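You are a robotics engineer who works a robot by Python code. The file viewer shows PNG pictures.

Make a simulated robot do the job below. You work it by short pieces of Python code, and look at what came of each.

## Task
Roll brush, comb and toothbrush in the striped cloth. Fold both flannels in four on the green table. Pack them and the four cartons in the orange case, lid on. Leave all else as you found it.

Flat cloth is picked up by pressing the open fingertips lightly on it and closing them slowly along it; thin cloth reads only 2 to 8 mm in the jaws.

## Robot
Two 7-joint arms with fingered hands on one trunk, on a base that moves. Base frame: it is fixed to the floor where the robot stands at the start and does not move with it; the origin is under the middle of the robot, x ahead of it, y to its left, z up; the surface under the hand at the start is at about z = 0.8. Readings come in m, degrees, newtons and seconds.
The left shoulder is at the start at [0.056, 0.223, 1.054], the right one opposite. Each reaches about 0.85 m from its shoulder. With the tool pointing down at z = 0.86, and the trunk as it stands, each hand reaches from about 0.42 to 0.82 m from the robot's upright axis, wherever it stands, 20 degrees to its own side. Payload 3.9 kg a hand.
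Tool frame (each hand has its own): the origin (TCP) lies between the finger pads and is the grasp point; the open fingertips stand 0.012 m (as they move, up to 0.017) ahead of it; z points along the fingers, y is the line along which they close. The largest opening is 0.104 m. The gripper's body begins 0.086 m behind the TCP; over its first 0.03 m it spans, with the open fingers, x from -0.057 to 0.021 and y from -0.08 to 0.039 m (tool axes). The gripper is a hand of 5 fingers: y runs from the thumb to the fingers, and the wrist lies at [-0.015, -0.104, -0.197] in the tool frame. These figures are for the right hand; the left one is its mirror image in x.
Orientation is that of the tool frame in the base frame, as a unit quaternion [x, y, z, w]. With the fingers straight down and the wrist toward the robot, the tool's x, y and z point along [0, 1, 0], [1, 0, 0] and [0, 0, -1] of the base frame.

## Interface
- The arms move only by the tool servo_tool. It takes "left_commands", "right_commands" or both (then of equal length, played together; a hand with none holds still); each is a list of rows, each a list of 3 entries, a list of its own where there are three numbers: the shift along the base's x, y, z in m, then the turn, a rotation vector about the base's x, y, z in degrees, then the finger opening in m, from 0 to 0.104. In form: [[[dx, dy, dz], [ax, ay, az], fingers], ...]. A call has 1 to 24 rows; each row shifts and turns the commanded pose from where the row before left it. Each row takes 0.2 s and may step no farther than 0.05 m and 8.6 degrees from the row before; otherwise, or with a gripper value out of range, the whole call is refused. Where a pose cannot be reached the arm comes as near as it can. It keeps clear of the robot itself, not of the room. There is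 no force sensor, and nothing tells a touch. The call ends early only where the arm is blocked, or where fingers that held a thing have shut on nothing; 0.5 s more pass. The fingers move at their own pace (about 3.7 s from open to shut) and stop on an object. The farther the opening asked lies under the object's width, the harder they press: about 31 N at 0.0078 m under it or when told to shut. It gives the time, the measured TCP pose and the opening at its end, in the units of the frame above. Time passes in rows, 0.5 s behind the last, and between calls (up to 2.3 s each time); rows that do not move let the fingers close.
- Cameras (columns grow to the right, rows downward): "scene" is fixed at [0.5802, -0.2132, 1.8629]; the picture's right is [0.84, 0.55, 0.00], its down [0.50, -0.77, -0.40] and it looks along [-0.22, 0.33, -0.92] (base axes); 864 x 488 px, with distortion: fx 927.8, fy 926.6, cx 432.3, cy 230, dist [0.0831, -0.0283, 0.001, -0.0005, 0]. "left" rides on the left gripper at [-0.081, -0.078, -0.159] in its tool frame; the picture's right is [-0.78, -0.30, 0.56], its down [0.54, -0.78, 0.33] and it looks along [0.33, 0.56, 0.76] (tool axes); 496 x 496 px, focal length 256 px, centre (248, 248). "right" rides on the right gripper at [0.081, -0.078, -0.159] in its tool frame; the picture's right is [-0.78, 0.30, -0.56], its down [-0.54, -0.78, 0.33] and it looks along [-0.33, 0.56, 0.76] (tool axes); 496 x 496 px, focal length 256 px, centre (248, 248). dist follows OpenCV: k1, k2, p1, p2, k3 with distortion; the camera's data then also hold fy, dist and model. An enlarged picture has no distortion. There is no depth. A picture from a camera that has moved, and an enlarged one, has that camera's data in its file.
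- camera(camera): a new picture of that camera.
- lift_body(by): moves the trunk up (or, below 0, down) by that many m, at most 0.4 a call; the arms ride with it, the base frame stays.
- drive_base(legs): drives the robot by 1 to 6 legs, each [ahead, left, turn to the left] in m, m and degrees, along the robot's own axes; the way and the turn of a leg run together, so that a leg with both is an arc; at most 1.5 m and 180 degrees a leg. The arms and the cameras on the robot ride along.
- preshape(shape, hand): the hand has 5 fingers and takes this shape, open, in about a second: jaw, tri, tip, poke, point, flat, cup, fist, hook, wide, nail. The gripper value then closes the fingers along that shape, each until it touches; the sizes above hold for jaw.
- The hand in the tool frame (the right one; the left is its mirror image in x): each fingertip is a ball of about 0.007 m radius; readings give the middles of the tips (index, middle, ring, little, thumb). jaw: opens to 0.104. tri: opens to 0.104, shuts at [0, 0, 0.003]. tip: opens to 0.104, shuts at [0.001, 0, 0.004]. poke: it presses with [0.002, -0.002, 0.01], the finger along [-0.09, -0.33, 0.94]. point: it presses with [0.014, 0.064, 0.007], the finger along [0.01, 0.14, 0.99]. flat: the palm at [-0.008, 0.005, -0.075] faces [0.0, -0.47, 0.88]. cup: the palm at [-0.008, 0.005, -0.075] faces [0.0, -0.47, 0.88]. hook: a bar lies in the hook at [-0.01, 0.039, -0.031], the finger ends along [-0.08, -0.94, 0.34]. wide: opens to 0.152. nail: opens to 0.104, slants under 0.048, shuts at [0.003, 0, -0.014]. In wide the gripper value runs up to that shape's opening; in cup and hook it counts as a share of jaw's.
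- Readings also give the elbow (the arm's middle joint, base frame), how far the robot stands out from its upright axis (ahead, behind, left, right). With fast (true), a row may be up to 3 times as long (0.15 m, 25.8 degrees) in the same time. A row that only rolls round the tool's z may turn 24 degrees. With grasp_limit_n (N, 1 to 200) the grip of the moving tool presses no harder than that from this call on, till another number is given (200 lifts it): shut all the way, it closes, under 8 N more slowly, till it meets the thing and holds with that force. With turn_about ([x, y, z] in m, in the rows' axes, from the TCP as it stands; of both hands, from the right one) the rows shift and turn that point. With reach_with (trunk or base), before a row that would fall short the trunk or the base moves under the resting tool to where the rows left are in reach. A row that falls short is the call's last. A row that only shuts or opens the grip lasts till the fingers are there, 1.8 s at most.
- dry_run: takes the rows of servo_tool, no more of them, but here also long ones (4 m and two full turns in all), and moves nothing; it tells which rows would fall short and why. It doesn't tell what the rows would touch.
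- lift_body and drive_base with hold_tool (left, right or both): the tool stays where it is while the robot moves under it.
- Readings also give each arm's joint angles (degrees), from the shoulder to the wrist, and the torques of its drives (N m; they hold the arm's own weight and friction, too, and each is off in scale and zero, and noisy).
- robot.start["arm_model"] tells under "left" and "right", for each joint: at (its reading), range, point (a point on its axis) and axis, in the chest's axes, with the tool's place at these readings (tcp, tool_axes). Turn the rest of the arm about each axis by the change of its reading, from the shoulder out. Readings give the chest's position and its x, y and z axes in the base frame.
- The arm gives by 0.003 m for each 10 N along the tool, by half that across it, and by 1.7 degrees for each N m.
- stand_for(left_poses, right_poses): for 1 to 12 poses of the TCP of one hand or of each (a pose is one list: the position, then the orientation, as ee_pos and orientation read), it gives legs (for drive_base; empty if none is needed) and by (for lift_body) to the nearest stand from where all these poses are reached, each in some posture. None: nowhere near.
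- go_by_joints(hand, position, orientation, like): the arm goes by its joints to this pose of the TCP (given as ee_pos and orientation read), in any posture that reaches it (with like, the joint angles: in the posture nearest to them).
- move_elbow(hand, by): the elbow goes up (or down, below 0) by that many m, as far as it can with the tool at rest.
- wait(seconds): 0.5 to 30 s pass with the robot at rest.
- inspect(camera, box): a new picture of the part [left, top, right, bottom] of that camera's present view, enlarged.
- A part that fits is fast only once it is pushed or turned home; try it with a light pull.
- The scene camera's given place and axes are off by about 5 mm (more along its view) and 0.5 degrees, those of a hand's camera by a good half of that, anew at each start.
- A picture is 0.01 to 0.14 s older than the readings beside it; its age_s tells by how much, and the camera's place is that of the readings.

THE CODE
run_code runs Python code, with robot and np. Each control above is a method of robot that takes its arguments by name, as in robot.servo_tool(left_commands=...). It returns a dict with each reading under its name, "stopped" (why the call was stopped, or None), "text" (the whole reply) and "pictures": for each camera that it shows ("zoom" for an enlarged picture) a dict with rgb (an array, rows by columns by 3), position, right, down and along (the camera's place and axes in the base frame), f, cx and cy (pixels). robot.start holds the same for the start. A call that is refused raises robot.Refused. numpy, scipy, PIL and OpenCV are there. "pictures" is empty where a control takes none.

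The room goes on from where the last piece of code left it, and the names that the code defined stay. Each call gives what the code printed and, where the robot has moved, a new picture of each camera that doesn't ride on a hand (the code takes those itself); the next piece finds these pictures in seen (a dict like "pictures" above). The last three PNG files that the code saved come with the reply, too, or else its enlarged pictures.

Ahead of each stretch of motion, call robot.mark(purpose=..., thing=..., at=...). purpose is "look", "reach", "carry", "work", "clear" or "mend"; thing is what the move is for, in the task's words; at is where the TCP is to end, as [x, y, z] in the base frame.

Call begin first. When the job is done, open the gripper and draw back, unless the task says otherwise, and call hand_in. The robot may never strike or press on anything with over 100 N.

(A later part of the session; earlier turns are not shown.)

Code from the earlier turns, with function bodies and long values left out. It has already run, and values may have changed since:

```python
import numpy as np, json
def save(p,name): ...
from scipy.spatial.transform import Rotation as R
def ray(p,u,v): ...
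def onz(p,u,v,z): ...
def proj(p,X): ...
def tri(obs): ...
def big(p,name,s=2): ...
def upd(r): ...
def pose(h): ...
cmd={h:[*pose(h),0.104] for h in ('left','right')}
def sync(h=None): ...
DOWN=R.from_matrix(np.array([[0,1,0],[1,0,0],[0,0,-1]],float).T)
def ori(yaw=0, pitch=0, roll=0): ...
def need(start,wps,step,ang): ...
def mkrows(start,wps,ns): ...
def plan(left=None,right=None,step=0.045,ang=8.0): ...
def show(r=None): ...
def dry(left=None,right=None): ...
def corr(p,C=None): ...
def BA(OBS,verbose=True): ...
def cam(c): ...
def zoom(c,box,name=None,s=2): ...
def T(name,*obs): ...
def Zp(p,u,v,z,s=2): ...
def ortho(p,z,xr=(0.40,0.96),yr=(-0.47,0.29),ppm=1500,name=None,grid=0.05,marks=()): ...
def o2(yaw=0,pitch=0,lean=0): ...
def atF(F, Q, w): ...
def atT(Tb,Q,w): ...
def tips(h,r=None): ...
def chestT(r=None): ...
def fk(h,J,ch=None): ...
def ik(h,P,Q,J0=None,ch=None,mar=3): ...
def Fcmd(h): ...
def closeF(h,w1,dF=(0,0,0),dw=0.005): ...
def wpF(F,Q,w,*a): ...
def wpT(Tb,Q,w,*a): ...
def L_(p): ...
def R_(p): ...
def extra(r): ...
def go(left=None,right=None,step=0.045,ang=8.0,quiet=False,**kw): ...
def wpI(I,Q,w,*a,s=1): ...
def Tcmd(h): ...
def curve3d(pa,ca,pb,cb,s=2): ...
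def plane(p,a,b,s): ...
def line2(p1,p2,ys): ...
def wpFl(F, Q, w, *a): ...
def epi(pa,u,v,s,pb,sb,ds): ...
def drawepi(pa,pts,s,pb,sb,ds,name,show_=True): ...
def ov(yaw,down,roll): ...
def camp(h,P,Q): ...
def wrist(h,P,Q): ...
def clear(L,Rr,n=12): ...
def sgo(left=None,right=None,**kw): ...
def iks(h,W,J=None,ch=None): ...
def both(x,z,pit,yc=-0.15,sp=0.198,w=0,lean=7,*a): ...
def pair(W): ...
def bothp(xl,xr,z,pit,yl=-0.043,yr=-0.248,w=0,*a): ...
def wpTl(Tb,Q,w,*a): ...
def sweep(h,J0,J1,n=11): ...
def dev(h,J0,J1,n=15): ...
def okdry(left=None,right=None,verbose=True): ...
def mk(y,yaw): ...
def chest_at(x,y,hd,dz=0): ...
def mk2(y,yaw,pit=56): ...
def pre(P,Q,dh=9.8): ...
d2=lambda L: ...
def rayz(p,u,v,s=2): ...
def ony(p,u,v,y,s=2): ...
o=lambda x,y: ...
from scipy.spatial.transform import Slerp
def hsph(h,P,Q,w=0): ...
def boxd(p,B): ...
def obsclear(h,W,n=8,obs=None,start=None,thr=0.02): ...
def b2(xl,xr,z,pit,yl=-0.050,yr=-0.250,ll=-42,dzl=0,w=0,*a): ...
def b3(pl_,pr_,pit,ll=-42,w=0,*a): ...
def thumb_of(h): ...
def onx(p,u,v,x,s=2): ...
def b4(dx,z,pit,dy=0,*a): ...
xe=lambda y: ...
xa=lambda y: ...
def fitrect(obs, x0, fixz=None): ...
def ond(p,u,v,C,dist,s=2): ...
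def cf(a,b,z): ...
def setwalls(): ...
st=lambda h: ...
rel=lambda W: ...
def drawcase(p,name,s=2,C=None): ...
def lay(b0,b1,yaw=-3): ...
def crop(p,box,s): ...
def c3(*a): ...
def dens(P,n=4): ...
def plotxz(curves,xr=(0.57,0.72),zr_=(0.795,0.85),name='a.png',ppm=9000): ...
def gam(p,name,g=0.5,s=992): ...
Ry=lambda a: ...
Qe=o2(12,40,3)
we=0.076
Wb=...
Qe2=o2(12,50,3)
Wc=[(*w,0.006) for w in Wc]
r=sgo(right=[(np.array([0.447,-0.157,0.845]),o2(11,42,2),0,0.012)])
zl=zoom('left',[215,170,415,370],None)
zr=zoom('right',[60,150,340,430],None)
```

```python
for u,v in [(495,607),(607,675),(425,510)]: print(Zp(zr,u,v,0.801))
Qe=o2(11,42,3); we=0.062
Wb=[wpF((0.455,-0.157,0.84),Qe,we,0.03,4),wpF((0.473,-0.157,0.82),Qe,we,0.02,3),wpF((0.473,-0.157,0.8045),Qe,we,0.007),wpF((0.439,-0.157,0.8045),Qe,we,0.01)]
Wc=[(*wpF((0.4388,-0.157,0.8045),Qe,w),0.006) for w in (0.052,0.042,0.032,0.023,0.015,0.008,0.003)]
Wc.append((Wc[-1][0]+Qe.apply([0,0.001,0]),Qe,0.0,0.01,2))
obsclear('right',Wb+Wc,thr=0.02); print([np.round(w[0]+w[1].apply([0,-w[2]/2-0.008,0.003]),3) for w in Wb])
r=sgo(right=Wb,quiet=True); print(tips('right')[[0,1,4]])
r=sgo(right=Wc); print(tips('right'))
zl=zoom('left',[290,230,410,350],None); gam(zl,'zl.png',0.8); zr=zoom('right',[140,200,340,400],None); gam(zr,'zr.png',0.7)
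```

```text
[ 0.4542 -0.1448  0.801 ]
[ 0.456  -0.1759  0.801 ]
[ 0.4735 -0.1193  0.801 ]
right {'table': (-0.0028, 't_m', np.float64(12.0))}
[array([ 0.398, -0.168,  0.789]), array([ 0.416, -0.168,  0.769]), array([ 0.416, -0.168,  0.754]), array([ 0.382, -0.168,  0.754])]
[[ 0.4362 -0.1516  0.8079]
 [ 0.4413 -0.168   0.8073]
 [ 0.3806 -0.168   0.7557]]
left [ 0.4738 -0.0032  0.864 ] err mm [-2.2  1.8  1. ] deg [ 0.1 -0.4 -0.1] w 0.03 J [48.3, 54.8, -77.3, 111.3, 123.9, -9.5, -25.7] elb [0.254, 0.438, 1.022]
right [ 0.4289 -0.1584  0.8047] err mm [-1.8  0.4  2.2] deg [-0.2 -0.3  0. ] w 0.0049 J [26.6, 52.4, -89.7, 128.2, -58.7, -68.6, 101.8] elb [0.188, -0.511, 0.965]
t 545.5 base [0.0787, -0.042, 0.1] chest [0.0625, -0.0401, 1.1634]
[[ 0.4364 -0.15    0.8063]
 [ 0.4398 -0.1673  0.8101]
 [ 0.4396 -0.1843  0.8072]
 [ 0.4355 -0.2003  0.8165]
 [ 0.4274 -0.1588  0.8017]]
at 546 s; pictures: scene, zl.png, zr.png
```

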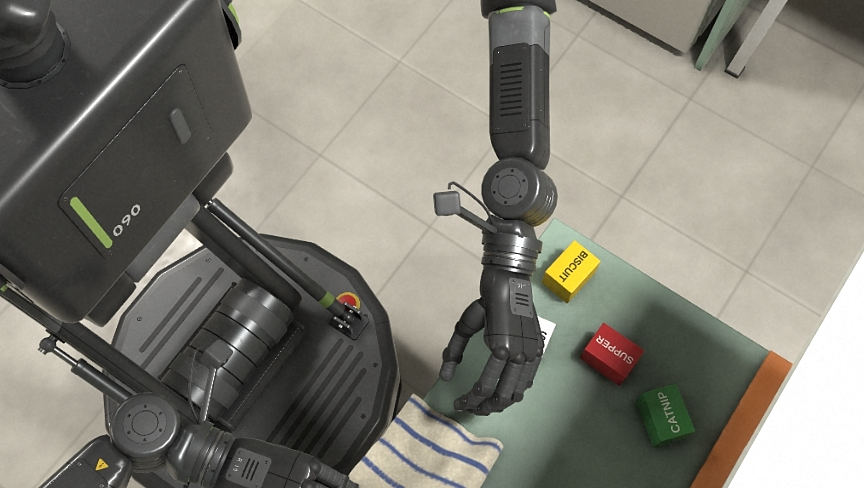

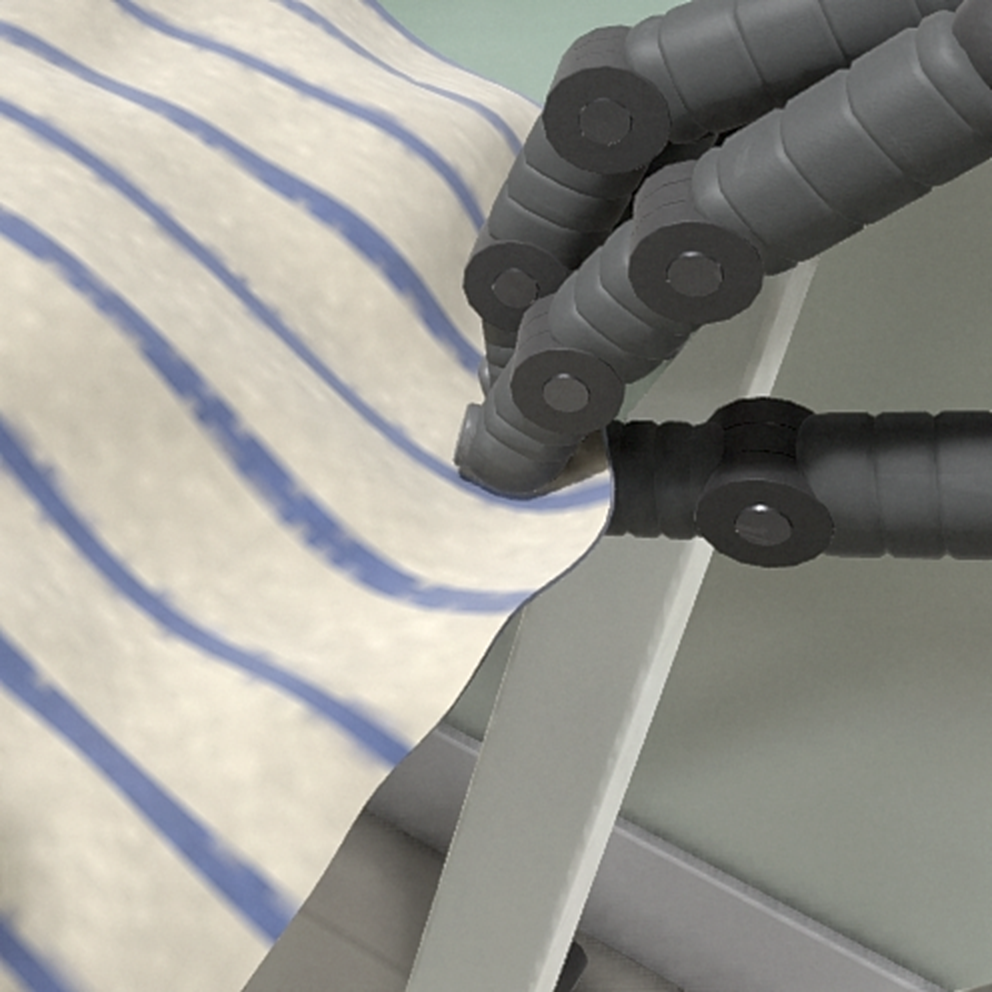

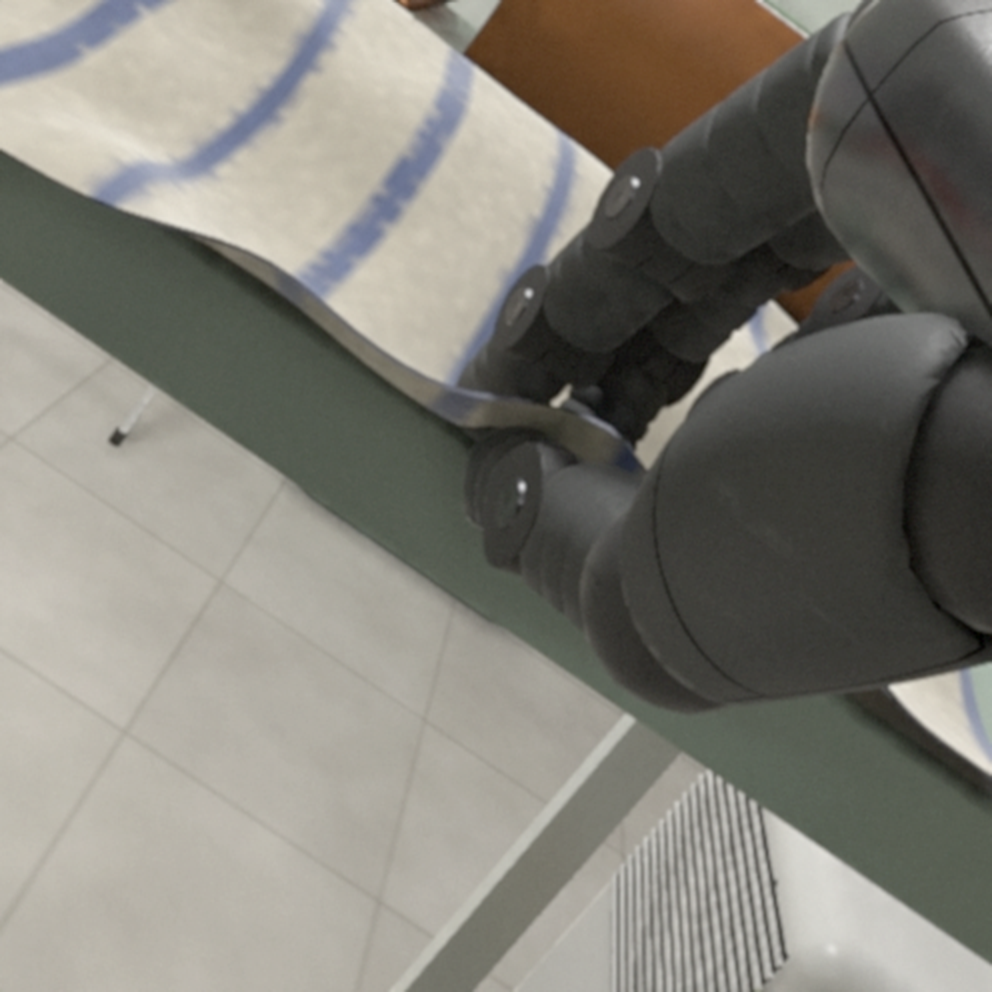

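```python
Wd=[((0.437,-0.158,0.835),o2(11,38,3),0,0.012),((0.462,-0.157,0.872),o2(10,28,2),0,0.018),((0.505,-0.156,0.898),o2(8,16,1),0,0.02),((0.555,-0.155,0.903),o2(6,4,0),0,0.02),((0.60,-0.155,0.888),o2(4,-8,0),0,0.02)]
PL=cmd['left'][0].copy(); QL2=o2(-62,42,-25)
print(cmd['left'][1].as_euler('ZYX',degrees=True),(cmd['left'][1]*DOWN.inv()).as_euler('ZYX',degrees=True))
L=[(PL+[-0.005,0.022,0.012],cmd['left'][1],0.03)]*5
sgo(left=L,right=Wd); print(tips('right')[[0,1,4]])
zl=zoom('left',[195,150,395,350],None); gam(zl,'zl.png',0.8); pr=cam('right'); big(pr,'r.png')
```

```text
[ 38.4716  41.0075 149.5376] [-30.4254 -22.4932 -45.25  ]
left [0.47   0.0174 0.875 ] err mm [-1.   0.4  0. ] deg [ 0.1 -0.3 -0.1] w 0.0302 J [45.9, 58.5, -73.1, 113.5, 125.6, -12.2, -26.9] elb [0.238, 0.451, 1.029]
right [ 0.5982 -0.1553  0.8876] err mm [-1.8 -0.3 -0.4] deg [ 0.2 -0.1  0.2] w 0.0032 J [68.4, 33.6, -68.9, 100.7, 47.0, -83.8, 56.4] elb [0.362, -0.431, 1.051]
t 550.0 base [0.0787, -0.042, 0.1] chest [0.0644, -0.04, 1.1626]
[[ 0.6041 -0.1482  0.882 ]
 [ 0.6077 -0.1656  0.8846]
 [ 0.5973 -0.1564  0.8873]]
at 550 s; pictures: scene, zl.png, r.png
```

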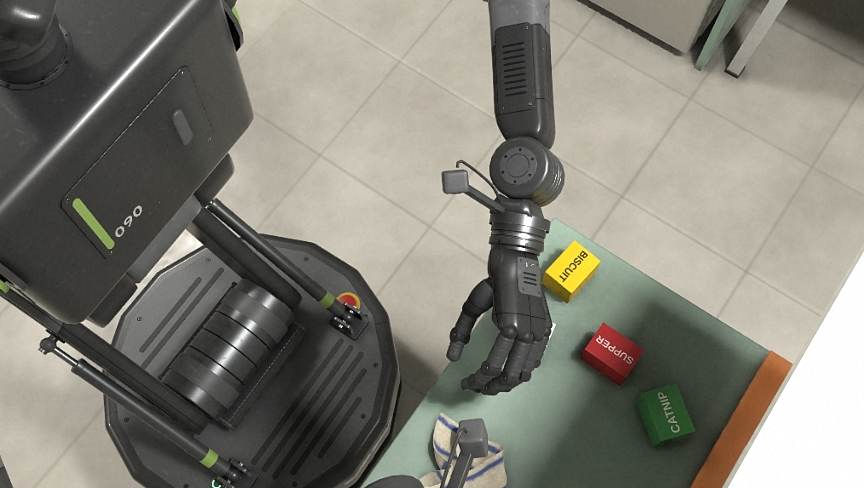

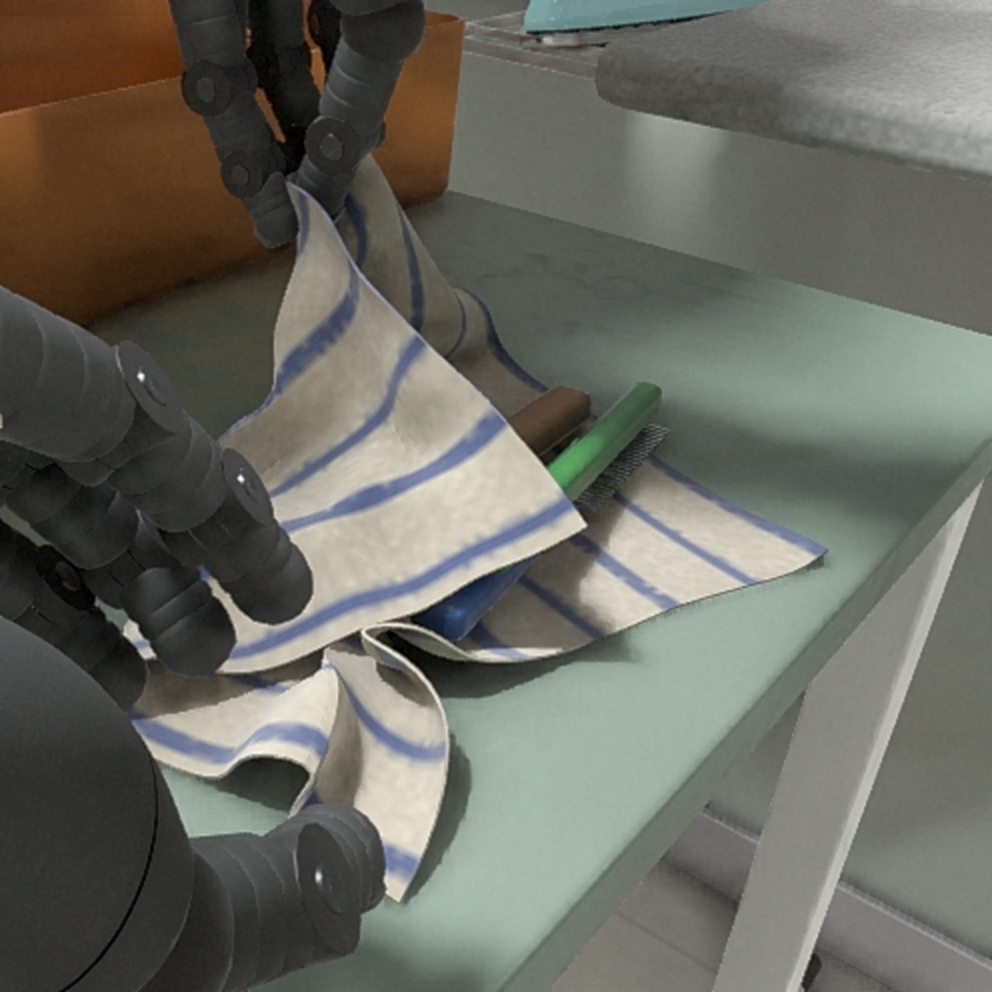

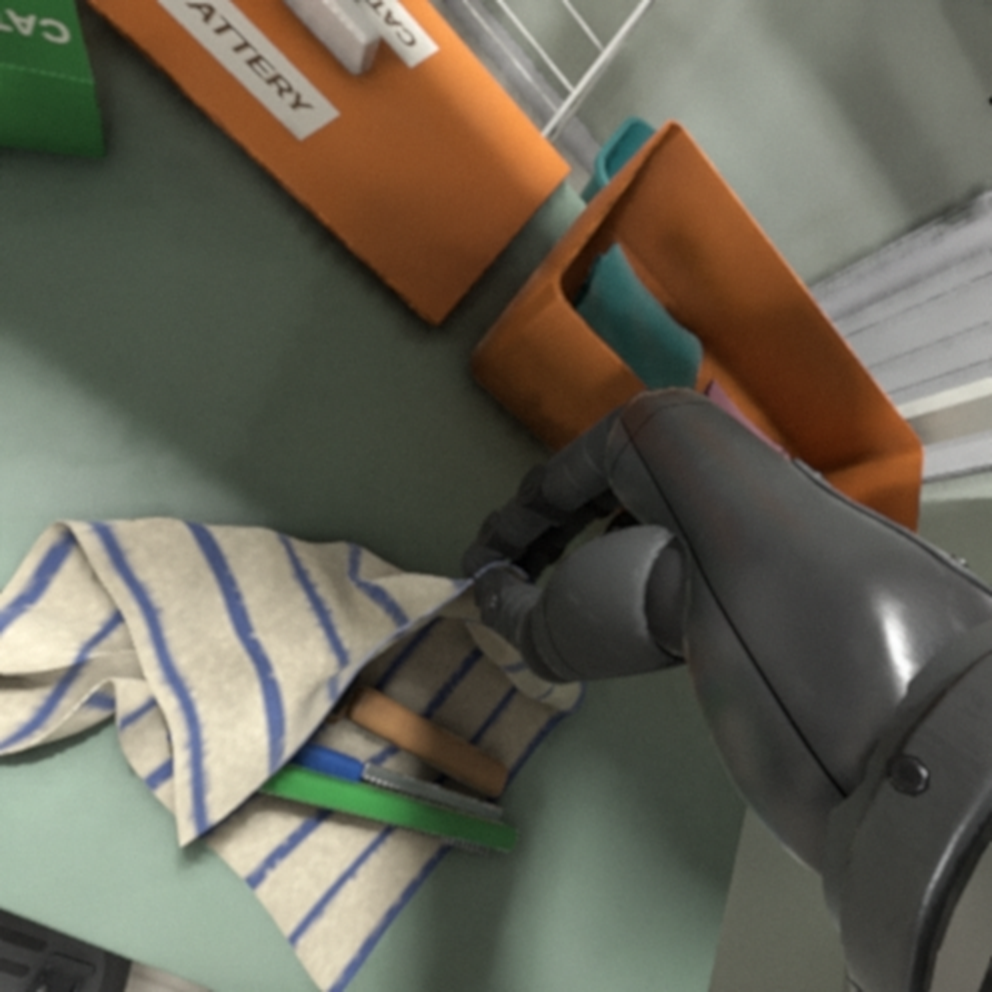

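```python
zr=zoom('right',[0,240,256,496],None); gam(zr,'zr.png',0.8)
T('dog ear',(zl,586,526,2),(pr,183,848,2))
Le=c3(zl,[(540,545),(480,575),(420,610),(360,635),(290,662),(230,672)],pr,[(183,848),(175,770),(160,700),(135,650),(110,595),(80,545),(62,522)]); print(np.round(Le,3))
Fe=c3(zl,[(550,478),(505,420),(425,335),(360,270)],pr,[(183,848),(240,805),(285,762),(350,680),(410,625),(470,582)]); print(np.round(Fe,3))
for nm,a,b in [('near right corner',(827,553),(330,992)),('toothbrush end',(650,390),(515,838)),('brush end',(572,395),(505,778)),('comb end',(668,430),(500,850))]: T(nm,(zl,*a,2),(pr,*b,2))
print(Zp(zl,400,903,0.801))
```

```text
dog ear [ 0.4832 -0.1215  0.8413] [[2.6, -0.5], [0.2, -2.3]]
[[ 0.492 -0.113  0.836]
 [ 0.502 -0.103  0.828]
 [ 0.511 -0.091  0.818]
 [ 0.519 -0.078  0.814]
 [ 0.529 -0.062  0.81 ]
 [ 0.537 -0.049  0.81 ]]
[[ 0.5   -0.13   0.845]
 [ 0.516 -0.132  0.855]
 [ 0.543 -0.132  0.871]
 [ 0.568 -0.137  0.881]]
near right corner [ 0.4478 -0.2123  0.8046] [[-1.0, 0.2], [0.0, 0.9]]
toothbrush end [ 0.5276 -0.263   0.8135] [[0.5, -0.2], [-0.1, -0.5]]
brush end [ 0.5487 -0.2466  0.8103] [[0.6, -0.2], [-0.1, -0.5]]
comb end [ 0.5195 -0.2675  0.799 ] [[1.2, -0.4], [-0.2, -1.0]]
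[ 0.4694 -0.0245  0.801 ]
at 550 s; pictures: zr.png
```

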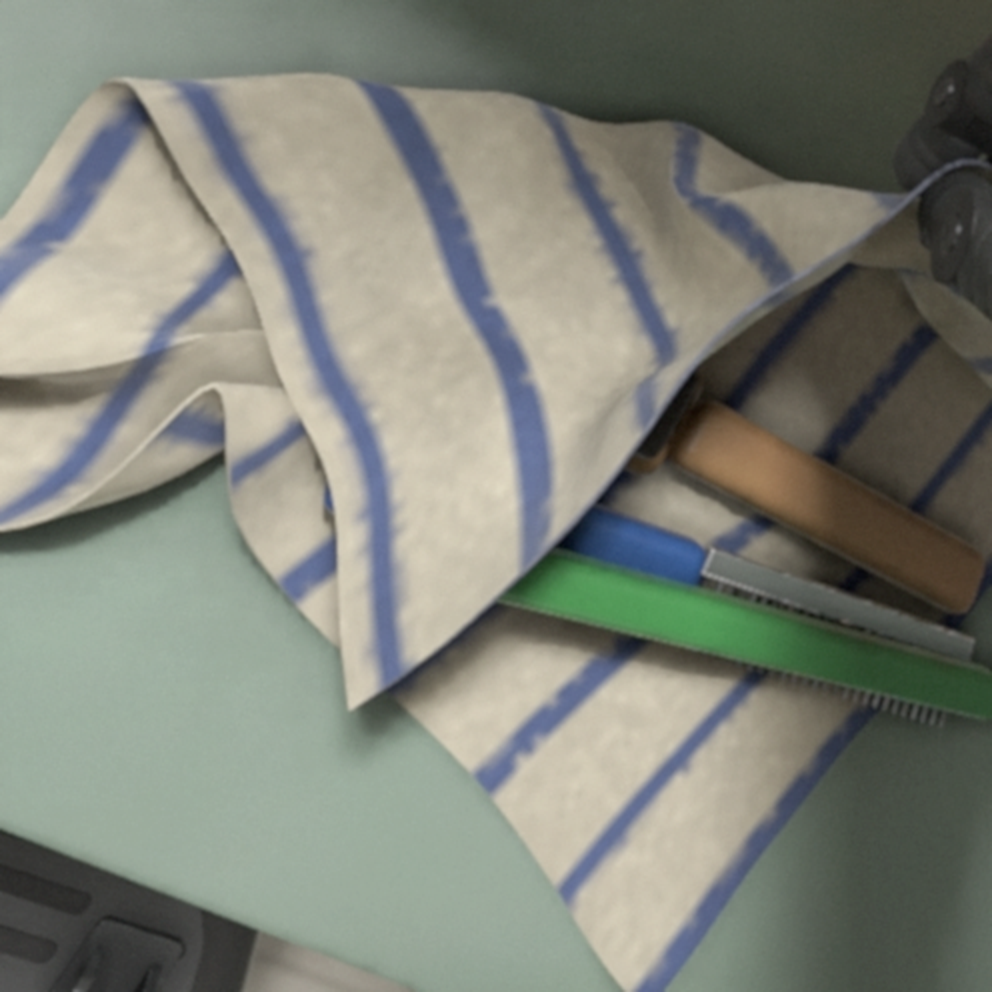

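```python
Qa=o2(-35,66,-12); za=Qa.apply([0,0,1]); print(za,Qa.apply([0,1,0]),Qa.apply([1,0,0]))
Pa=np.array([0.4965,-0.118,0.8445])
La=[(np.array([0.445,-0.06,0.875]),o2(-38,52,-22),0.03),(Pa+[-0.04,0.012,0.004],Qa,0.024,0.03)]
Lb=[(Pa,Qa,0.024,0.012)]
Lc=[(np.array([0.52,-0.09,0.878]),o2(-38,48,-14),0),(np.array([0.57,-0.05,0.895]),o2(-40,28,-16),0),(np.array([0.63,-0.035,0.875]),o2(-42,10,-18),0),(np.array([0.675,-0.03,0.835]),o2(-42,-2,-18),0)]
Rc_=[(np.array([0.612,-0.157,0.885]),o2(6,-8,2),0),(np.array([0.63,-0.16,0.876]),o2(9,-10,4),0),(np.array([0.655,-0.162,0.858]),o2(12,-10,5),0),(np.array([0.677,-0.162,0.832]),o2(12,-10,5),0)]
iks('left',La+Lb+Lc); obsclear('left',La+Lb+Lc,thr=0.04); obsclear('right',Rc_,thr=0.04)
st0=[(cmd['right'][0],cmd['right'][1],0)]*3
clear(La+Lb+Lc,st0+Rc_); print(okdry(La+Lb+Lc,st0+Rc_))
```

```text
[ 0.6127 -0.6828 -0.3978] [ 0.3332 -0.2333  0.9135] [ 0.7166  0.6923 -0.0846]
left [ 0.445 -0.06   0.875] [ 32.  47. -74. 119.  99.  17. -45.] 0.0 0.0 elb [0.22 0.41 0.96] wr [0.34 0.13 0.9 ]
left [ 0.456 -0.106  0.848] [ 26.  33. -78. 107.  80.  37. -47.] 0.0 0.0 elb [0.22 0.34 0.9 ] wr [0.31 0.06 0.83]
left [ 0.496 -0.118  0.844] [ 30.  29. -78. 100.  80.  35. -42.] 0.0 0.0 elb [0.24 0.32 0.9 ] wr [0.35 0.05 0.83]
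left [ 0.52  -0.09   0.878] [ 57.  39. -94. 112. 130.  30. -63.] 0.0 0.0 elb [0.32 0.37 1.  ] wr [0.39 0.09 0.93]
left [ 0.57  -0.05   0.895] [  93.   37. -119.  107.  161.   17.  -57.] 0.0 0.0 elb [0.38 0.37 1.15] wr [0.48 0.12 1.01]
left [ 0.63  -0.035  0.875] [ 104.   23. -132.   83.  161.   -9.  -36.] 0.0 0.0 elb [0.41 0.29 1.21] wr [0.58 0.11 1.04]
left [ 0.675 -0.03   0.835] [  97.   11. -134.   57.  161.  -29.  -31.] 0.0 0.0 elb [0.43 0.23 1.17] wr [0.65 0.09 1.02]
left {'table': (0.0144, 'thenar', np.float64(3.0))}
right {'table': (0.0194, 't_m', np.float64(4.0)), 'nearwall': (-0.0042, 'lit', np.float64(4.0)), 'leftwall': (0.0269, 'idx', np.float64(4.0))}
least gap (np.float64(0.057), 'cam', 'cam', 7.0) largest TCP distance 0.211
True
at 550 s; pictures: scene
```

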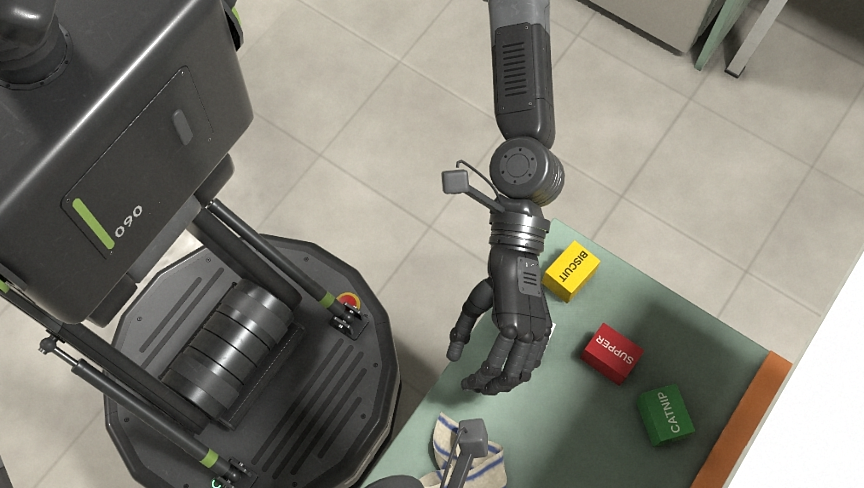

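```python
Qa=o2(-28,66,-8); Pa=np.array([0.4965,-0.1185,0.8445]); za=Qa.apply([0,0,1])
La=[(np.array([0.44,-0.06,0.875]),o2(-34,56,-16),0.03),(Pa+[-0.04,0.012,0.004],Qa,0.024,0.03)]
Lb=[(Pa,Qa,0.024,0.012)]
for yw,ln in [(-20,-6),(-32,-4),(-45,0)]:
    Lc=[(np.array([0.52,-0.085,0.878]),o2((yw-28)/2,48,ln),0),(np.array([0.57,-0.045,0.895]),o2(yw,28,ln),0),(np.array([0.625,-0.03,0.875]),o2(yw,10,ln),0),(np.array([0.665,-0.026,0.835]),o2(yw,0,ln),0)]
    Rc_=[(np.array([0.612,-0.157,0.885]),o2(8,-6,2),0),(np.array([0.625,-0.16,0.876]),o2(11,-4,4),0),(np.array([0.645,-0.162,0.858]),o2(14,0,5),0),(np.array([0.662,-0.162,0.832]),o2(16,3,5),0)]
    print('--',yw); iks('left',La+Lb+Lc); clear(La+Lb+Lc,st0+Rc_)
obsclear('left',La+Lb+Lc,thr=0.04); obsclear('right',Rc_,thr=0.04)
```

```text
-- -20
left [ 0.44  -0.06   0.875] [ 27.  45. -76. 122. 105.  29. -61.] 0.0 0.0 elb [0.21 0.4  0.94] wr [0.3  0.12 0.89]
left [ 0.456 -0.106  0.848] [ 22.  29. -78. 108.  89.  46. -64.] 0.0 0.0 elb [0.2  0.32 0.88] wr [0.28 0.03 0.83]
left [ 0.496 -0.118  0.844] [ 26.  25. -77. 102.  90.  43. -61.] 0.0 0.0 elb [0.23 0.3  0.88] wr [0.32 0.02 0.83]
left [ 0.52  -0.085  0.878] [ 41.  31. -82. 118. 140.  54. -92.] 0.0 0.0 elb [0.29 0.33 0.93] wr [0.34 0.03 0.93]
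left [ 0.57  -0.045  0.895] [ 107.   20. -144.  116.  161.   58.  -33.] 7.9 9.2 elb [0.41 0.28 1.22] wr [0.41 0.09 0.99]
left [ 0.625 -0.03   0.875] [ 110.   19. -144.   95.  161.   18.  -22.] 9.1 14.7 elb [0.41 0.28 1.24] wr [0.53 0.1  1.02]
left [ 0.665 -0.026  0.835] [ 104.   11. -135.   79.   70.  -23.   73.] 0.0 0.0 elb [0.42 0.23 1.21] wr [0.58 0.04 1.03]
least gap (np.float64(0.015), 'cam', 'cam', 6.91) largest TCP distance 0.212
-- -32
left [ 0.44  -0.06   0.875] [ 27.  45. -76. 122. 105.  29. -61.] 0.0 0.0 elb [0.21 0.4  0.94] wr [0.3  0.12 0.89]
left [ 0.456 -0.106  0.848] [ 22.  29. -78. 108.  89.  46. -64.] 0.0 0.0 elb [0.2  0.32 0.88] wr [0.28 0.03 0.83]
left [ 0.496 -0.118  0.844] [ 26.  25. -77. 102.  90.  43. -61.] 0.0 0.0 elb [0.23 0.3  0.88] wr [0.32 0.02 0.83]
left [ 0.52  -0.085  0.878] [ 45.  34. -85. 118. 140.  50. -90.] 0.0 0.0 elb [0.3  0.35 0.95] wr [0.35 0.05 0.93]
left [ 0.57  -0.045  0.895] [ 111.   20. -144.  115.  161.   47.  -37.] 2.3 3.1 elb [0.41 0.28 1.24] wr [0.43 0.09 1.01]
left [ 0.625 -0.03   0.875] [ 112.   18. -144.   93.  161.   11.  -29.] 5.3 8.8 elb [0.41 0.27 1.25] wr [0.54 0.1  1.03]
left [ 0.665 -0.026  0.835] [ 107.    7. -144.   76.   96.  -12.   44.] 0.0 0.0 elb [0.42 0.21 1.23] wr [0.59 0.05 1.03]
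least gap (np.float64(0.03), 'cam', 'cam', 7.0) largest TCP distance 0.212
-- -45
left [ 0.44  -0.06   0.875] [ 27.  45. -76. 122. 105.  29. -61.] 0.0 0.0 elb [0.21 0.4  0.94] wr [0.3  0.12 0.89]
left [ 0.456 -0.106  0.848] [ 22.  29. -78. 108.  89.  46. -64.] 0.0 0.0 elb [0.2  0.32 0.88] wr [0.28 0.03 0.83]
left [ 0.496 -0.118  0.844] [ 26.  25. -77. 102.  90.  43. -61.] 0.0 0.0 elb [0.23 0.3  0.88] wr [0.32 0.02 0.83]
left [ 0.52  -0.085  0.878] [ 48.  35. -87. 117. 140.  46. -90.] 0.0 0.0 elb [0.3  0.35 0.97] wr [0.35 0.06 0.93]
left [ 0.57  -0.045  0.895] [ 106.   28. -135.  113.  161.   34.  -54.] 0.0 0.0 elb [0.4  0.32 1.22] wr [0.45 0.1  1.02]
left [ 0.625 -0.03   0.875] [ 113.   16. -144.   92.  161.    6.  -38.] 2.3 3.9 elb [0.41 0.26 1.26] wr [0.55 0.09 1.04]
left [ 0.665 -0.026  0.835] [ 107.    7. -144.   74.  128.  -11.   -1.] 0.0 0.0 elb [0.42 0.21 1.22] wr [0.6  0.06 1.03]
least gap (np.float64(0.046), 'cam', 'cam', 7.0) largest TCP distance 0.212
left {'table': (0.0172, 'thm', np.float64(3.0))}
right {'table': (0.0209, 't_m', np.float64(4.0)), 'nearwall': (0.0167, 'lit', np.float64(4.0))}
at 550 s; pictures: none, as the robot has not moved
```

```python
Qa=o2(-55,64,-6); Pa=np.array([0.4965,-0.1185,0.8445]); za=Qa.apply([0,0,1]); print(za,Qa.apply([0,1,0]),Qa.apply([1,0,0]))
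La=[(np.array([0.445,-0.06,0.88]),o2(-50,54,-16),0.03),(Pa+[-0.036,0.012,0.004],Qa,0.024,0.03)]
Lb=[(Pa,Qa,0.024,0.012)]
for y1,y2,y3 in [(-70,-72,-62),(-76,-80,-70)]:
    Lc=[(np.array([0.52,-0.085,0.878]),o2(y1,48,0),0),(np.array([0.57,-0.045,0.895]),o2(y2,30,0),0),(np.array([0.625,-0.03,0.875]),o2(y2,14,0),0),(np.array([0.665,-0.026,0.835]),o2(y3,4,0),0)]
    iks('left',La+Lb+Lc); clear(La+Lb+Lc,st0+Rc_)
obsclear('left',La+Lb+Lc,thr=0.04)
```

```text
[ 0.4271 -0.7922 -0.436 ] [ 0.2514 -0.3591  0.8988] [ 0.8686  0.4935 -0.0458]
left [ 0.445 -0.06   0.88 ] [ 46.  50. -88. 117.  78.  20. -20.] 0.0 0.0 elb [0.26 0.42 1.  ] wr [0.36 0.15 0.9 ]
left [ 0.46  -0.106  0.848] [ 42.  37. -90. 104.  69.  33. -24.] 0.0 0.0 elb [0.28 0.36 0.95] wr [0.36 0.09 0.84]
left [ 0.496 -0.118  0.844] [ 45.  33. -91.  96.  67.  33. -18.] 0.0 0.0 elb [0.3  0.34 0.95] wr [0.4  0.08 0.84]
left [ 0.52  -0.085  0.878] [  70.   40. -104.  102.   64.   18.    1.] 0.0 0.0 elb [0.35 0.38 1.06] wr [0.46 0.12 0.93]
left [ 0.57  -0.045  0.895] [ 103.   31. -132.   97.   58.   18.   32.] 0.0 0.0 elb [0.39 0.34 1.2 ] wr [0.53 0.14 1.01]
left [ 0.625 -0.03   0.875] [ 109.   17. -144.   80.   31.   22.   73.] 0.0 0.0 elb [0.41 0.26 1.24] wr [0.59 0.12 1.04]
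left [ 0.665 -0.026  0.835] [ 104.    9. -144.   68.    2.   19.  109.] 0.0 0.0 elb [0.43 0.22 1.21] wr [0.62 0.09 1.02]
least gap (np.float64(0.075), 'palm', 'cam', 4.82) largest TCP distance 0.211
left [ 0.445 -0.06   0.88 ] [ 46.  50. -88. 117.  78.  20. -20.] 0.0 0.0 elb [0.26 0.42 1.  ] wr [0.36 0.15 0.9 ]
left [ 0.46  -0.106  0.848] [ 42.  37. -90. 104.  69.  33. -24.] 0.0 0.0 elb [0.28 0.36 0.95] wr [0.36 0.09 0.84]
left [ 0.496 -0.118  0.844] [ 45.  33. -91.  96.  67.  33. -18.] 0.0 0.0 elb [0.3  0.34 0.95] wr [0.4  0.08 0.84]
left [ 0.52  -0.085  0.878] [  79.   37. -115.   98.   55.   26.   15.] 0.0 0.0 elb [0.37 0.36 1.09] wr [0.48 0.13 0.93]
left [ 0.57  -0.045  0.895] [ 105.   27. -139.   90.   47.   29.   43.] 0.0 0.0 elb [0.4  0.31 1.21] wr [0.55 0.14 1.01]
left [ 0.625 -0.03   0.875] [ 108.   15. -144.   74.   24.   32.   74.] 0.0 0.0 elb [0.42 0.25 1.23] wr [0.61 0.12 1.04]
left [ 0.665 -0.026  0.835] [ 103.    9. -144.   62.    6.   28.  100.] 0.0 0.0 elb [0.43 0.22 1.2 ] wr [0.64 0.09 1.02]
least gap (np.float64(0.075), 'palm', 'cam', 4.64) largest TCP distance 0.211
left {'table': (0.0105, 'wrist', np.float64(3.0)), 'WIPES': (0.0045, 'wrist', np.float64(3.43)), 'BISCUIT': (0.0379, 'wrist', np.float64(3.57))}
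at 550 s; pictures: none, as the robot has not moved
```

```python
def iksd(h,W,J=None,ch=None,n=4,start=None):
    P0,Q0,_=start or cmd[h]
    for w in W:
        s=Slerp([0,1],R.concatenate([Q0,w[1]])); worst=0
        for f in np.linspace(0,1,n+1)[1:]:
            J,e,a,pts=ik(h,P0+(np.array(w[0])-P0)*f,s(f),J,ch); worst=max(worst,e)
        print(h,np.round(w[0],3),np.round(J),round(worst*1000,1),round(a,1),'elb',np.round(pts[3],2),'wr',np.round(pts[5],2))
        P0,Q0=np.array(w[0]),w[1]
    return J
Qa=o2(-22,58,-8); Pa=np.array([0.4965,-0.1185,0.8445])
La=[(np.array([0.485,0.0,0.885]),o2(-48,8,-22),0.03),(np.array([0.475,-0.045,0.885]),o2(-25,18,-8),0.03),(np.array([0.455,-0.09,0.868]),o2(-20,42,-6),0.03),(Pa+[-0.04,0.008,0.004],Qa,0.024,0.03)]
Lb=[(Pa,Qa,0.024,0.012)]
Lc=[(np.array([0.52,-0.085,0.878]),o2(-24,42,-6),0),(np.array([0.57,-0.045,0.895]),o2(-27,24,-6),0),(np.array([0.625,-0.03,0.875]),o2(-30,8,-6),0),(np.array([0.665,-0.026,0.835]),o2(-30,0,-6),0)]
iksd('left',La+Lb+Lc,n=6); st0=[(cmd['right'][0],cmd['right'][1],0)]*5; clear(La+Lb+Lc,st0+Rc_); obsclear('left',La+Lb+Lc,thr=0.04)
```

```text
left [0.485 0.    0.885] [  85.   49. -102.  113.   85.  -26.   20.] 0.0 0.0 elb [0.33 0.41 1.13] wr [0.46 0.15 1.05]
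left [ 0.475 -0.045  0.885] [ 62.  37. -86. 131.  12. -68.  76.] 0.0 0.0 elb [0.34 0.36 1.02] wr [0.35 0.06 1.04]
left [ 0.455 -0.09   0.868] [ 45.  28. -94. 126. -38. -75.  88.] 0.0 0.0 elb [0.3  0.32 0.94] wr [0.27 0.01 0.94]
left [ 0.456 -0.11   0.848] [  41.   26. -100.  113.  -65.  -69.  105.] 0.0 0.0 elb [0.29 0.31 0.92] wr [0.27 0.01 0.86]
left [ 0.496 -0.118  0.844] [ 44.  24. -98. 107. -63. -65. 108.] 0.0 0.0 elb [0.3  0.3  0.93] wr [0.31 0.   0.86]
left [ 0.52  -0.085  0.878] [ 56.  31. -94. 120. -29. -62.  93.] 0.0 0.0 elb [0.34 0.33 0.99] wr [0.34 0.03 0.95]
left [ 0.57  -0.045  0.895] [ 75.  36. -95. 116.  12. -51.  81.] 0.0 0.0 elb [0.37 0.36 1.08] wr [0.43 0.07 1.03]
left [ 0.625 -0.03   0.875] [  88.   30. -103.   95.   50.  -39.   58.] 0.0 0.0 elb [0.4  0.33 1.13] wr [0.53 0.07 1.05]
left [ 0.665 -0.026  0.835] [  87.   22. -105.   76.   71.  -37.   38.] 0.0 0.0 elb [0.41 0.28 1.12] wr [0.59 0.06 1.03]
least gap (np.float64(0.032), 'cam', 'cam', 9.0) largest TCP distance 0.213
left {'table': (0.0195, 't_t', np.float64(5.0))}
at 550 s; pictures: none, as the robot has not moved
```

```python
robot.mark(purpose='mend',thing='striped cloth',at=[float(x) for x in Pa])
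sgo(left=La); print(tips('left'))
zl=zoom('left',[170,170,400,400],None); gam(zl,'zl.png',0.7); zr=zoom('right',[0,240,256,496],None); gam(zr,'zr.png',0.8)
```

```text
left [ 0.4555 -0.1098  0.8481] err mm [-1.   0.7 -0.4] deg [ 0.4 -0.   0.3] w 0.0241 J [47.1, 24.6, -107.5, 113.2, -62.5, -74.9, 107.1] elb [0.314, 0.3, 0.939]
right [ 0.5983 -0.156   0.8874] err mm [-1.7 -1.  -0.6] deg [ 0.3 -0.2  0.2] w 0.0032 J [68.3, 33.5, -68.9, 100.6, 46.9, -83.6, 56.3] elb [0.362, -0.43, 1.051]
t 554.0 base [0.0787, -0.042, 0.1] chest [0.0642, -0.041, 1.1632]
[[ 0.465  -0.121   0.8631]
 [ 0.474  -0.1058  0.8612]
 [ 0.4788 -0.0888  0.8624]
 [ 0.4778 -0.0713  0.8708]
 [ 0.4478 -0.1076  0.8295]]
at 554 s; pictures: scene, zl.png, zr.png
```

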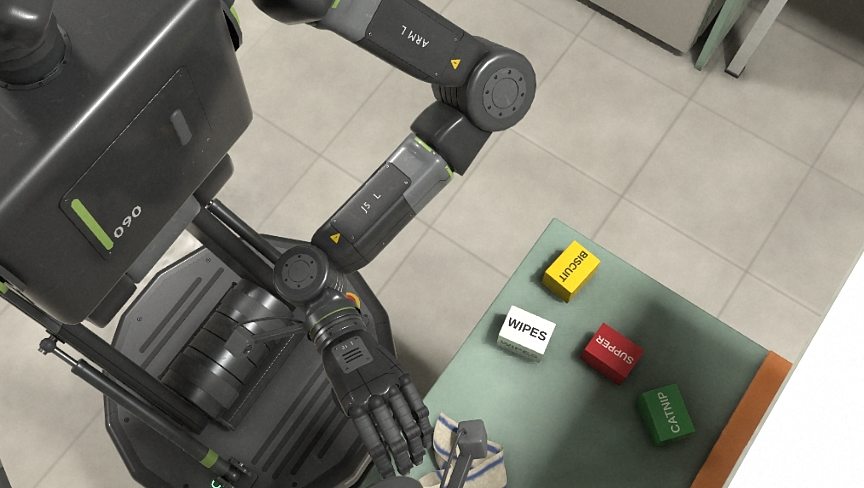

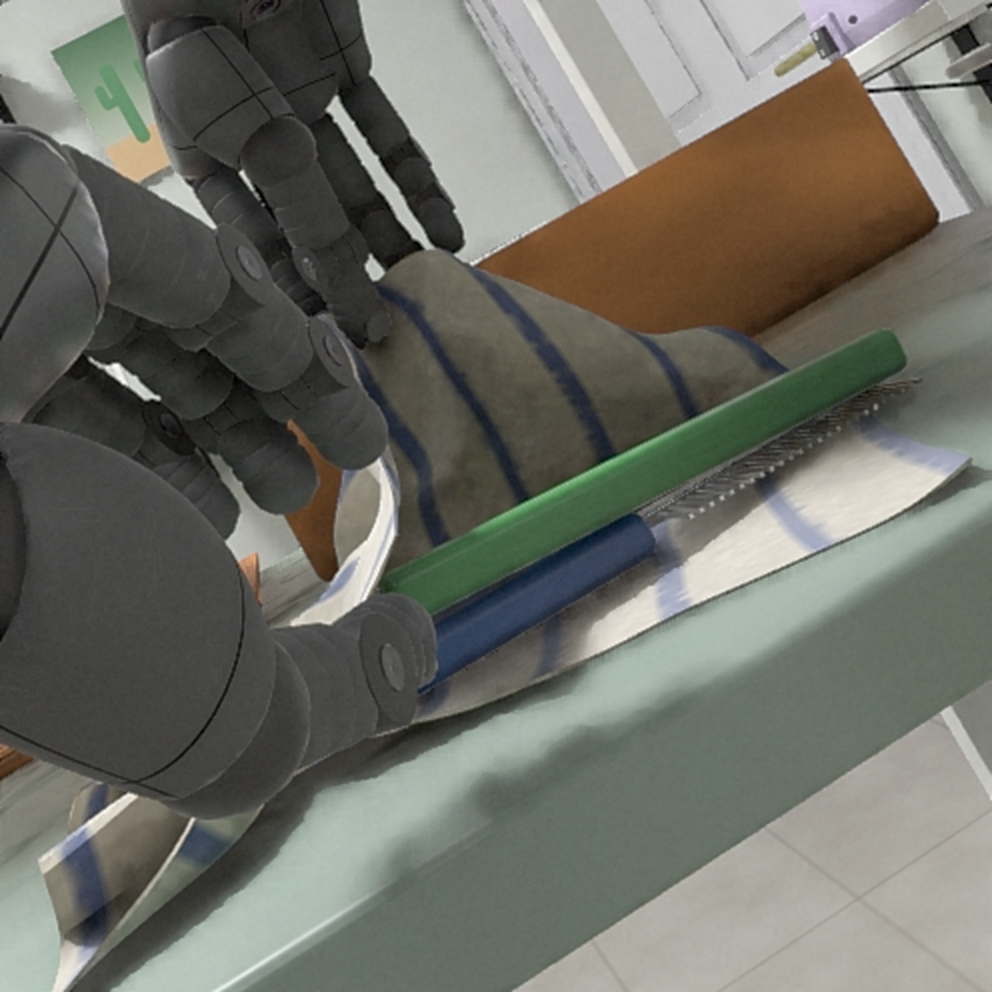

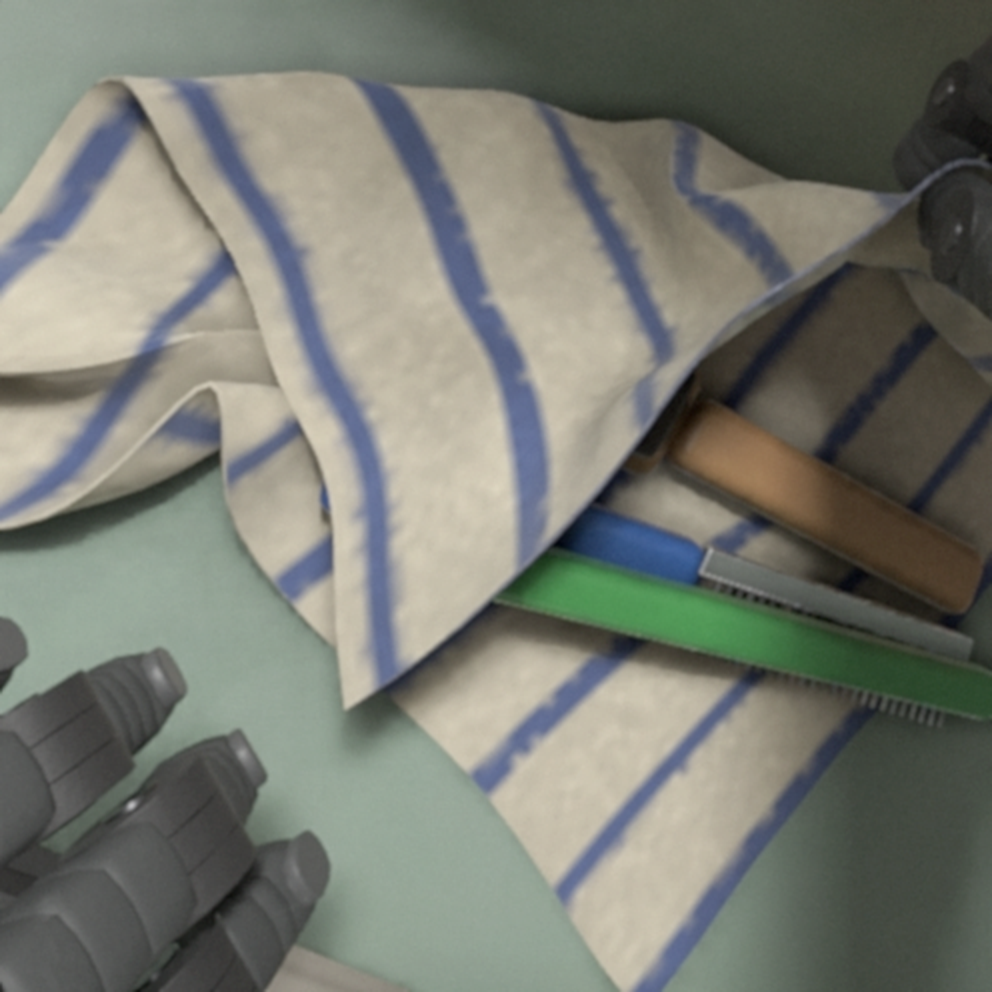

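```python
Pa=np.array([0.4975,-0.1195,0.8445])
go(left=[(Pa+[-0.026,0.004,0.001],Qa,0.016,0.045,2),(Pa,Qa,0.016,0.009)],quiet=True)
go(left=[(Pa,Qa,0.0)],grasp_limit_n=15); print(tips('left'))
zl=zoom('left',[170,170,400,400],None); gam(zl,'zl.png',0.7); zr=zoom('right',[0,240,256,496],None); gam(zr,'zr.png',0.8)
```

```text
left [ 0.4967 -0.1178  0.8447] err mm [-0.8  1.7  0.2] deg [ 0.4 -0.   0.3] w 0.0 J [50.0, 23.1, -105.2, 107.5, -59.5, -70.6, 110.6] elb [0.328, 0.292, 0.948]
right [ 0.5983 -0.1561  0.8874] err mm [-1.7 -1.1 -0.6] deg [ 0.2 -0.1  0.2] w 0.0032 J [68.4, 33.6, -68.9, 100.7, 47.0, -83.8, 56.3] elb [0.362, -0.431, 1.051]
t 556.9 base [0.0787, -0.042, 0.1] chest [0.0646, -0.041, 1.1626]
[[ 0.4984 -0.1264  0.847 ]
 [ 0.5066 -0.1106  0.8428]
 [ 0.5101 -0.0947  0.8419]
 [ 0.5089 -0.0747  0.85  ]
 [ 0.4961 -0.1182  0.8376]]
at 557 s; pictures: scene, zl.png, zr.png
```

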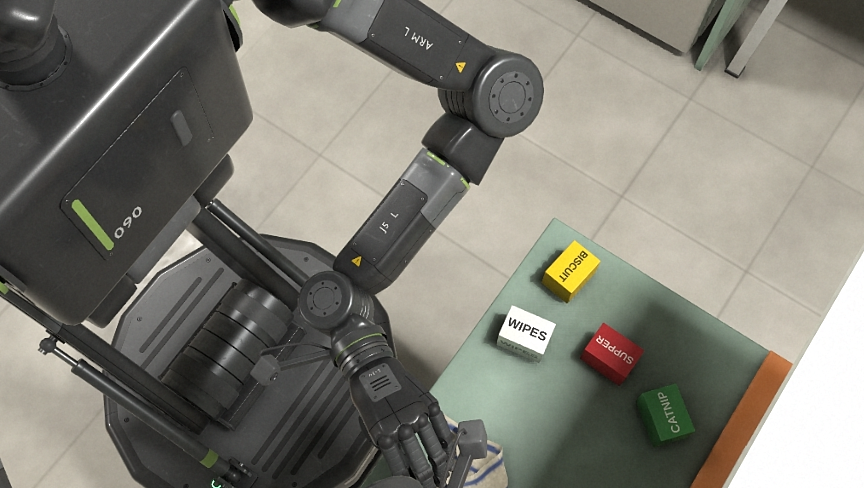

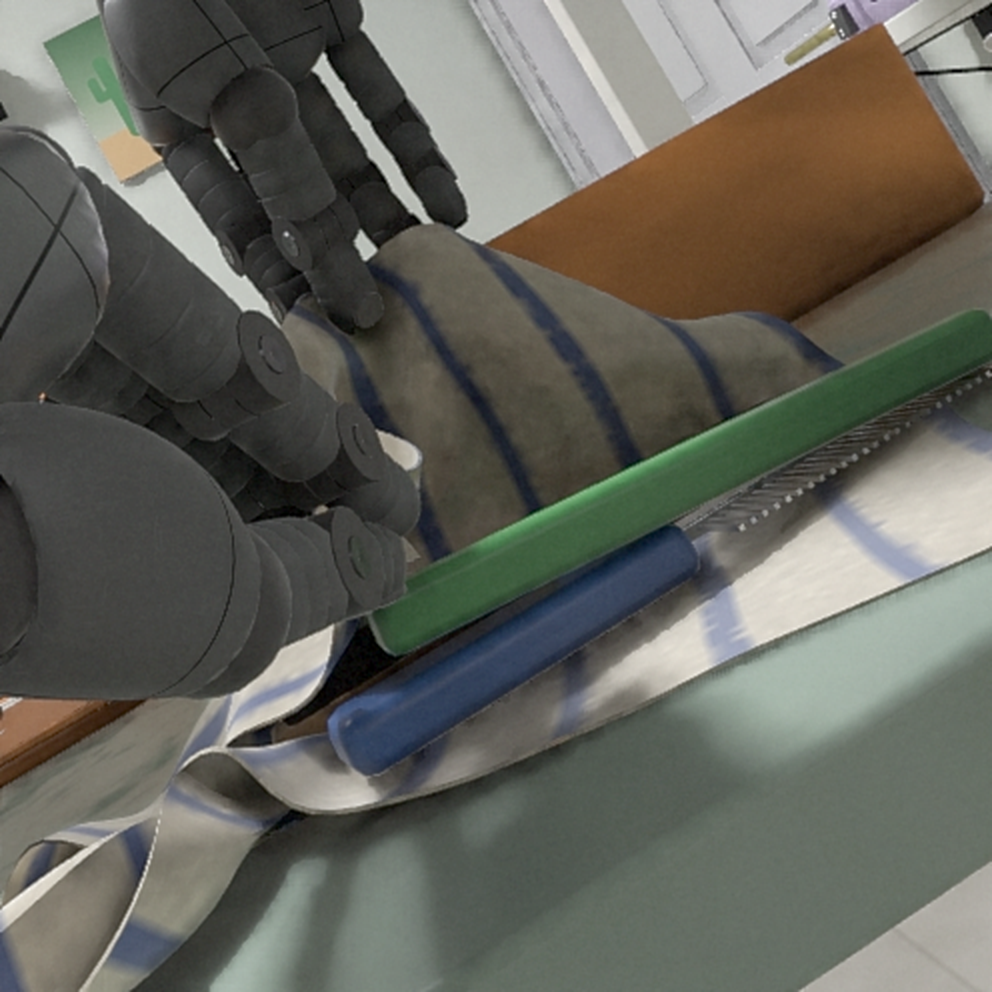

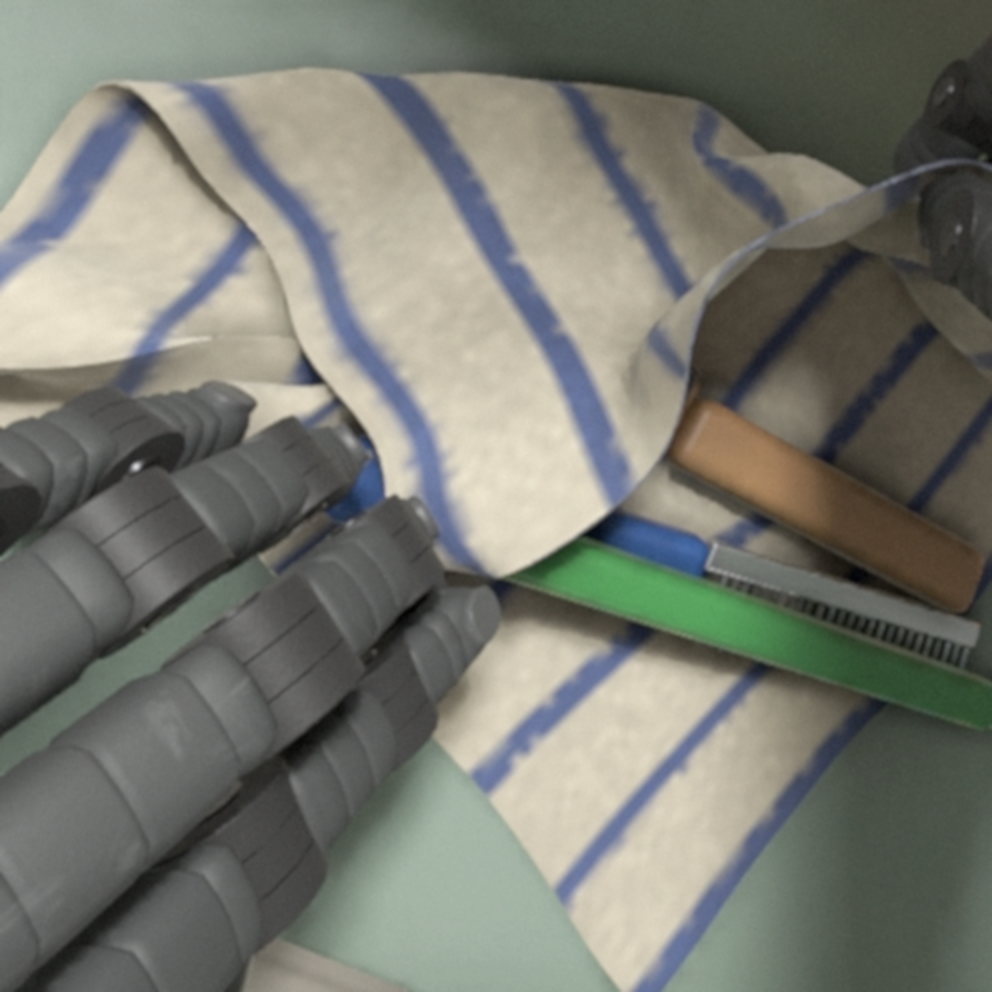

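```python
sgo(left=[(np.array([0.505,-0.105,0.865]),o2(-23,50,-7),0,0.012),(np.array([0.53,-0.075,0.886]),o2(-25,38,-6),0,0.016)])
print(tips('left'))
zl=zoom('left',[150,170,420,440],None); gam(zl,'zl.png',0.7); zr=zoom('right',[0,200,296,496],None); gam(zr,'zr.png',0.8)
```

```text
left [ 0.5291 -0.0731  0.8861] err mm [-0.9  1.9  0.1] deg [ 0.2 -0.2 -0. ] w 0.0 J [65.2, 33.0, -99.2, 121.3, -20.0, -61.9, 95.4] elb [0.356, 0.343, 1.027]
right [ 0.5983 -0.1558  0.8873] err mm [-1.7 -0.8 -0.7] deg [ 0.2 -0.1  0.2] w 0.0032 J [68.3, 33.6, -68.9, 100.8, 46.9, -83.7, 56.4] elb [0.362, -0.431, 1.051]
t 559.1 base [0.0787, -0.042, 0.1] chest [0.0648, -0.0407, 1.1629]
[[ 0.5317 -0.0812  0.8867]
 [ 0.5382 -0.0658  0.8847]
 [ 0.5445 -0.0503  0.8852]
 [ 0.5478 -0.0334  0.8955]
 [ 0.5272 -0.0714  0.8805]]
at 561 s; pictures: scene, zl.png, zr.png
```

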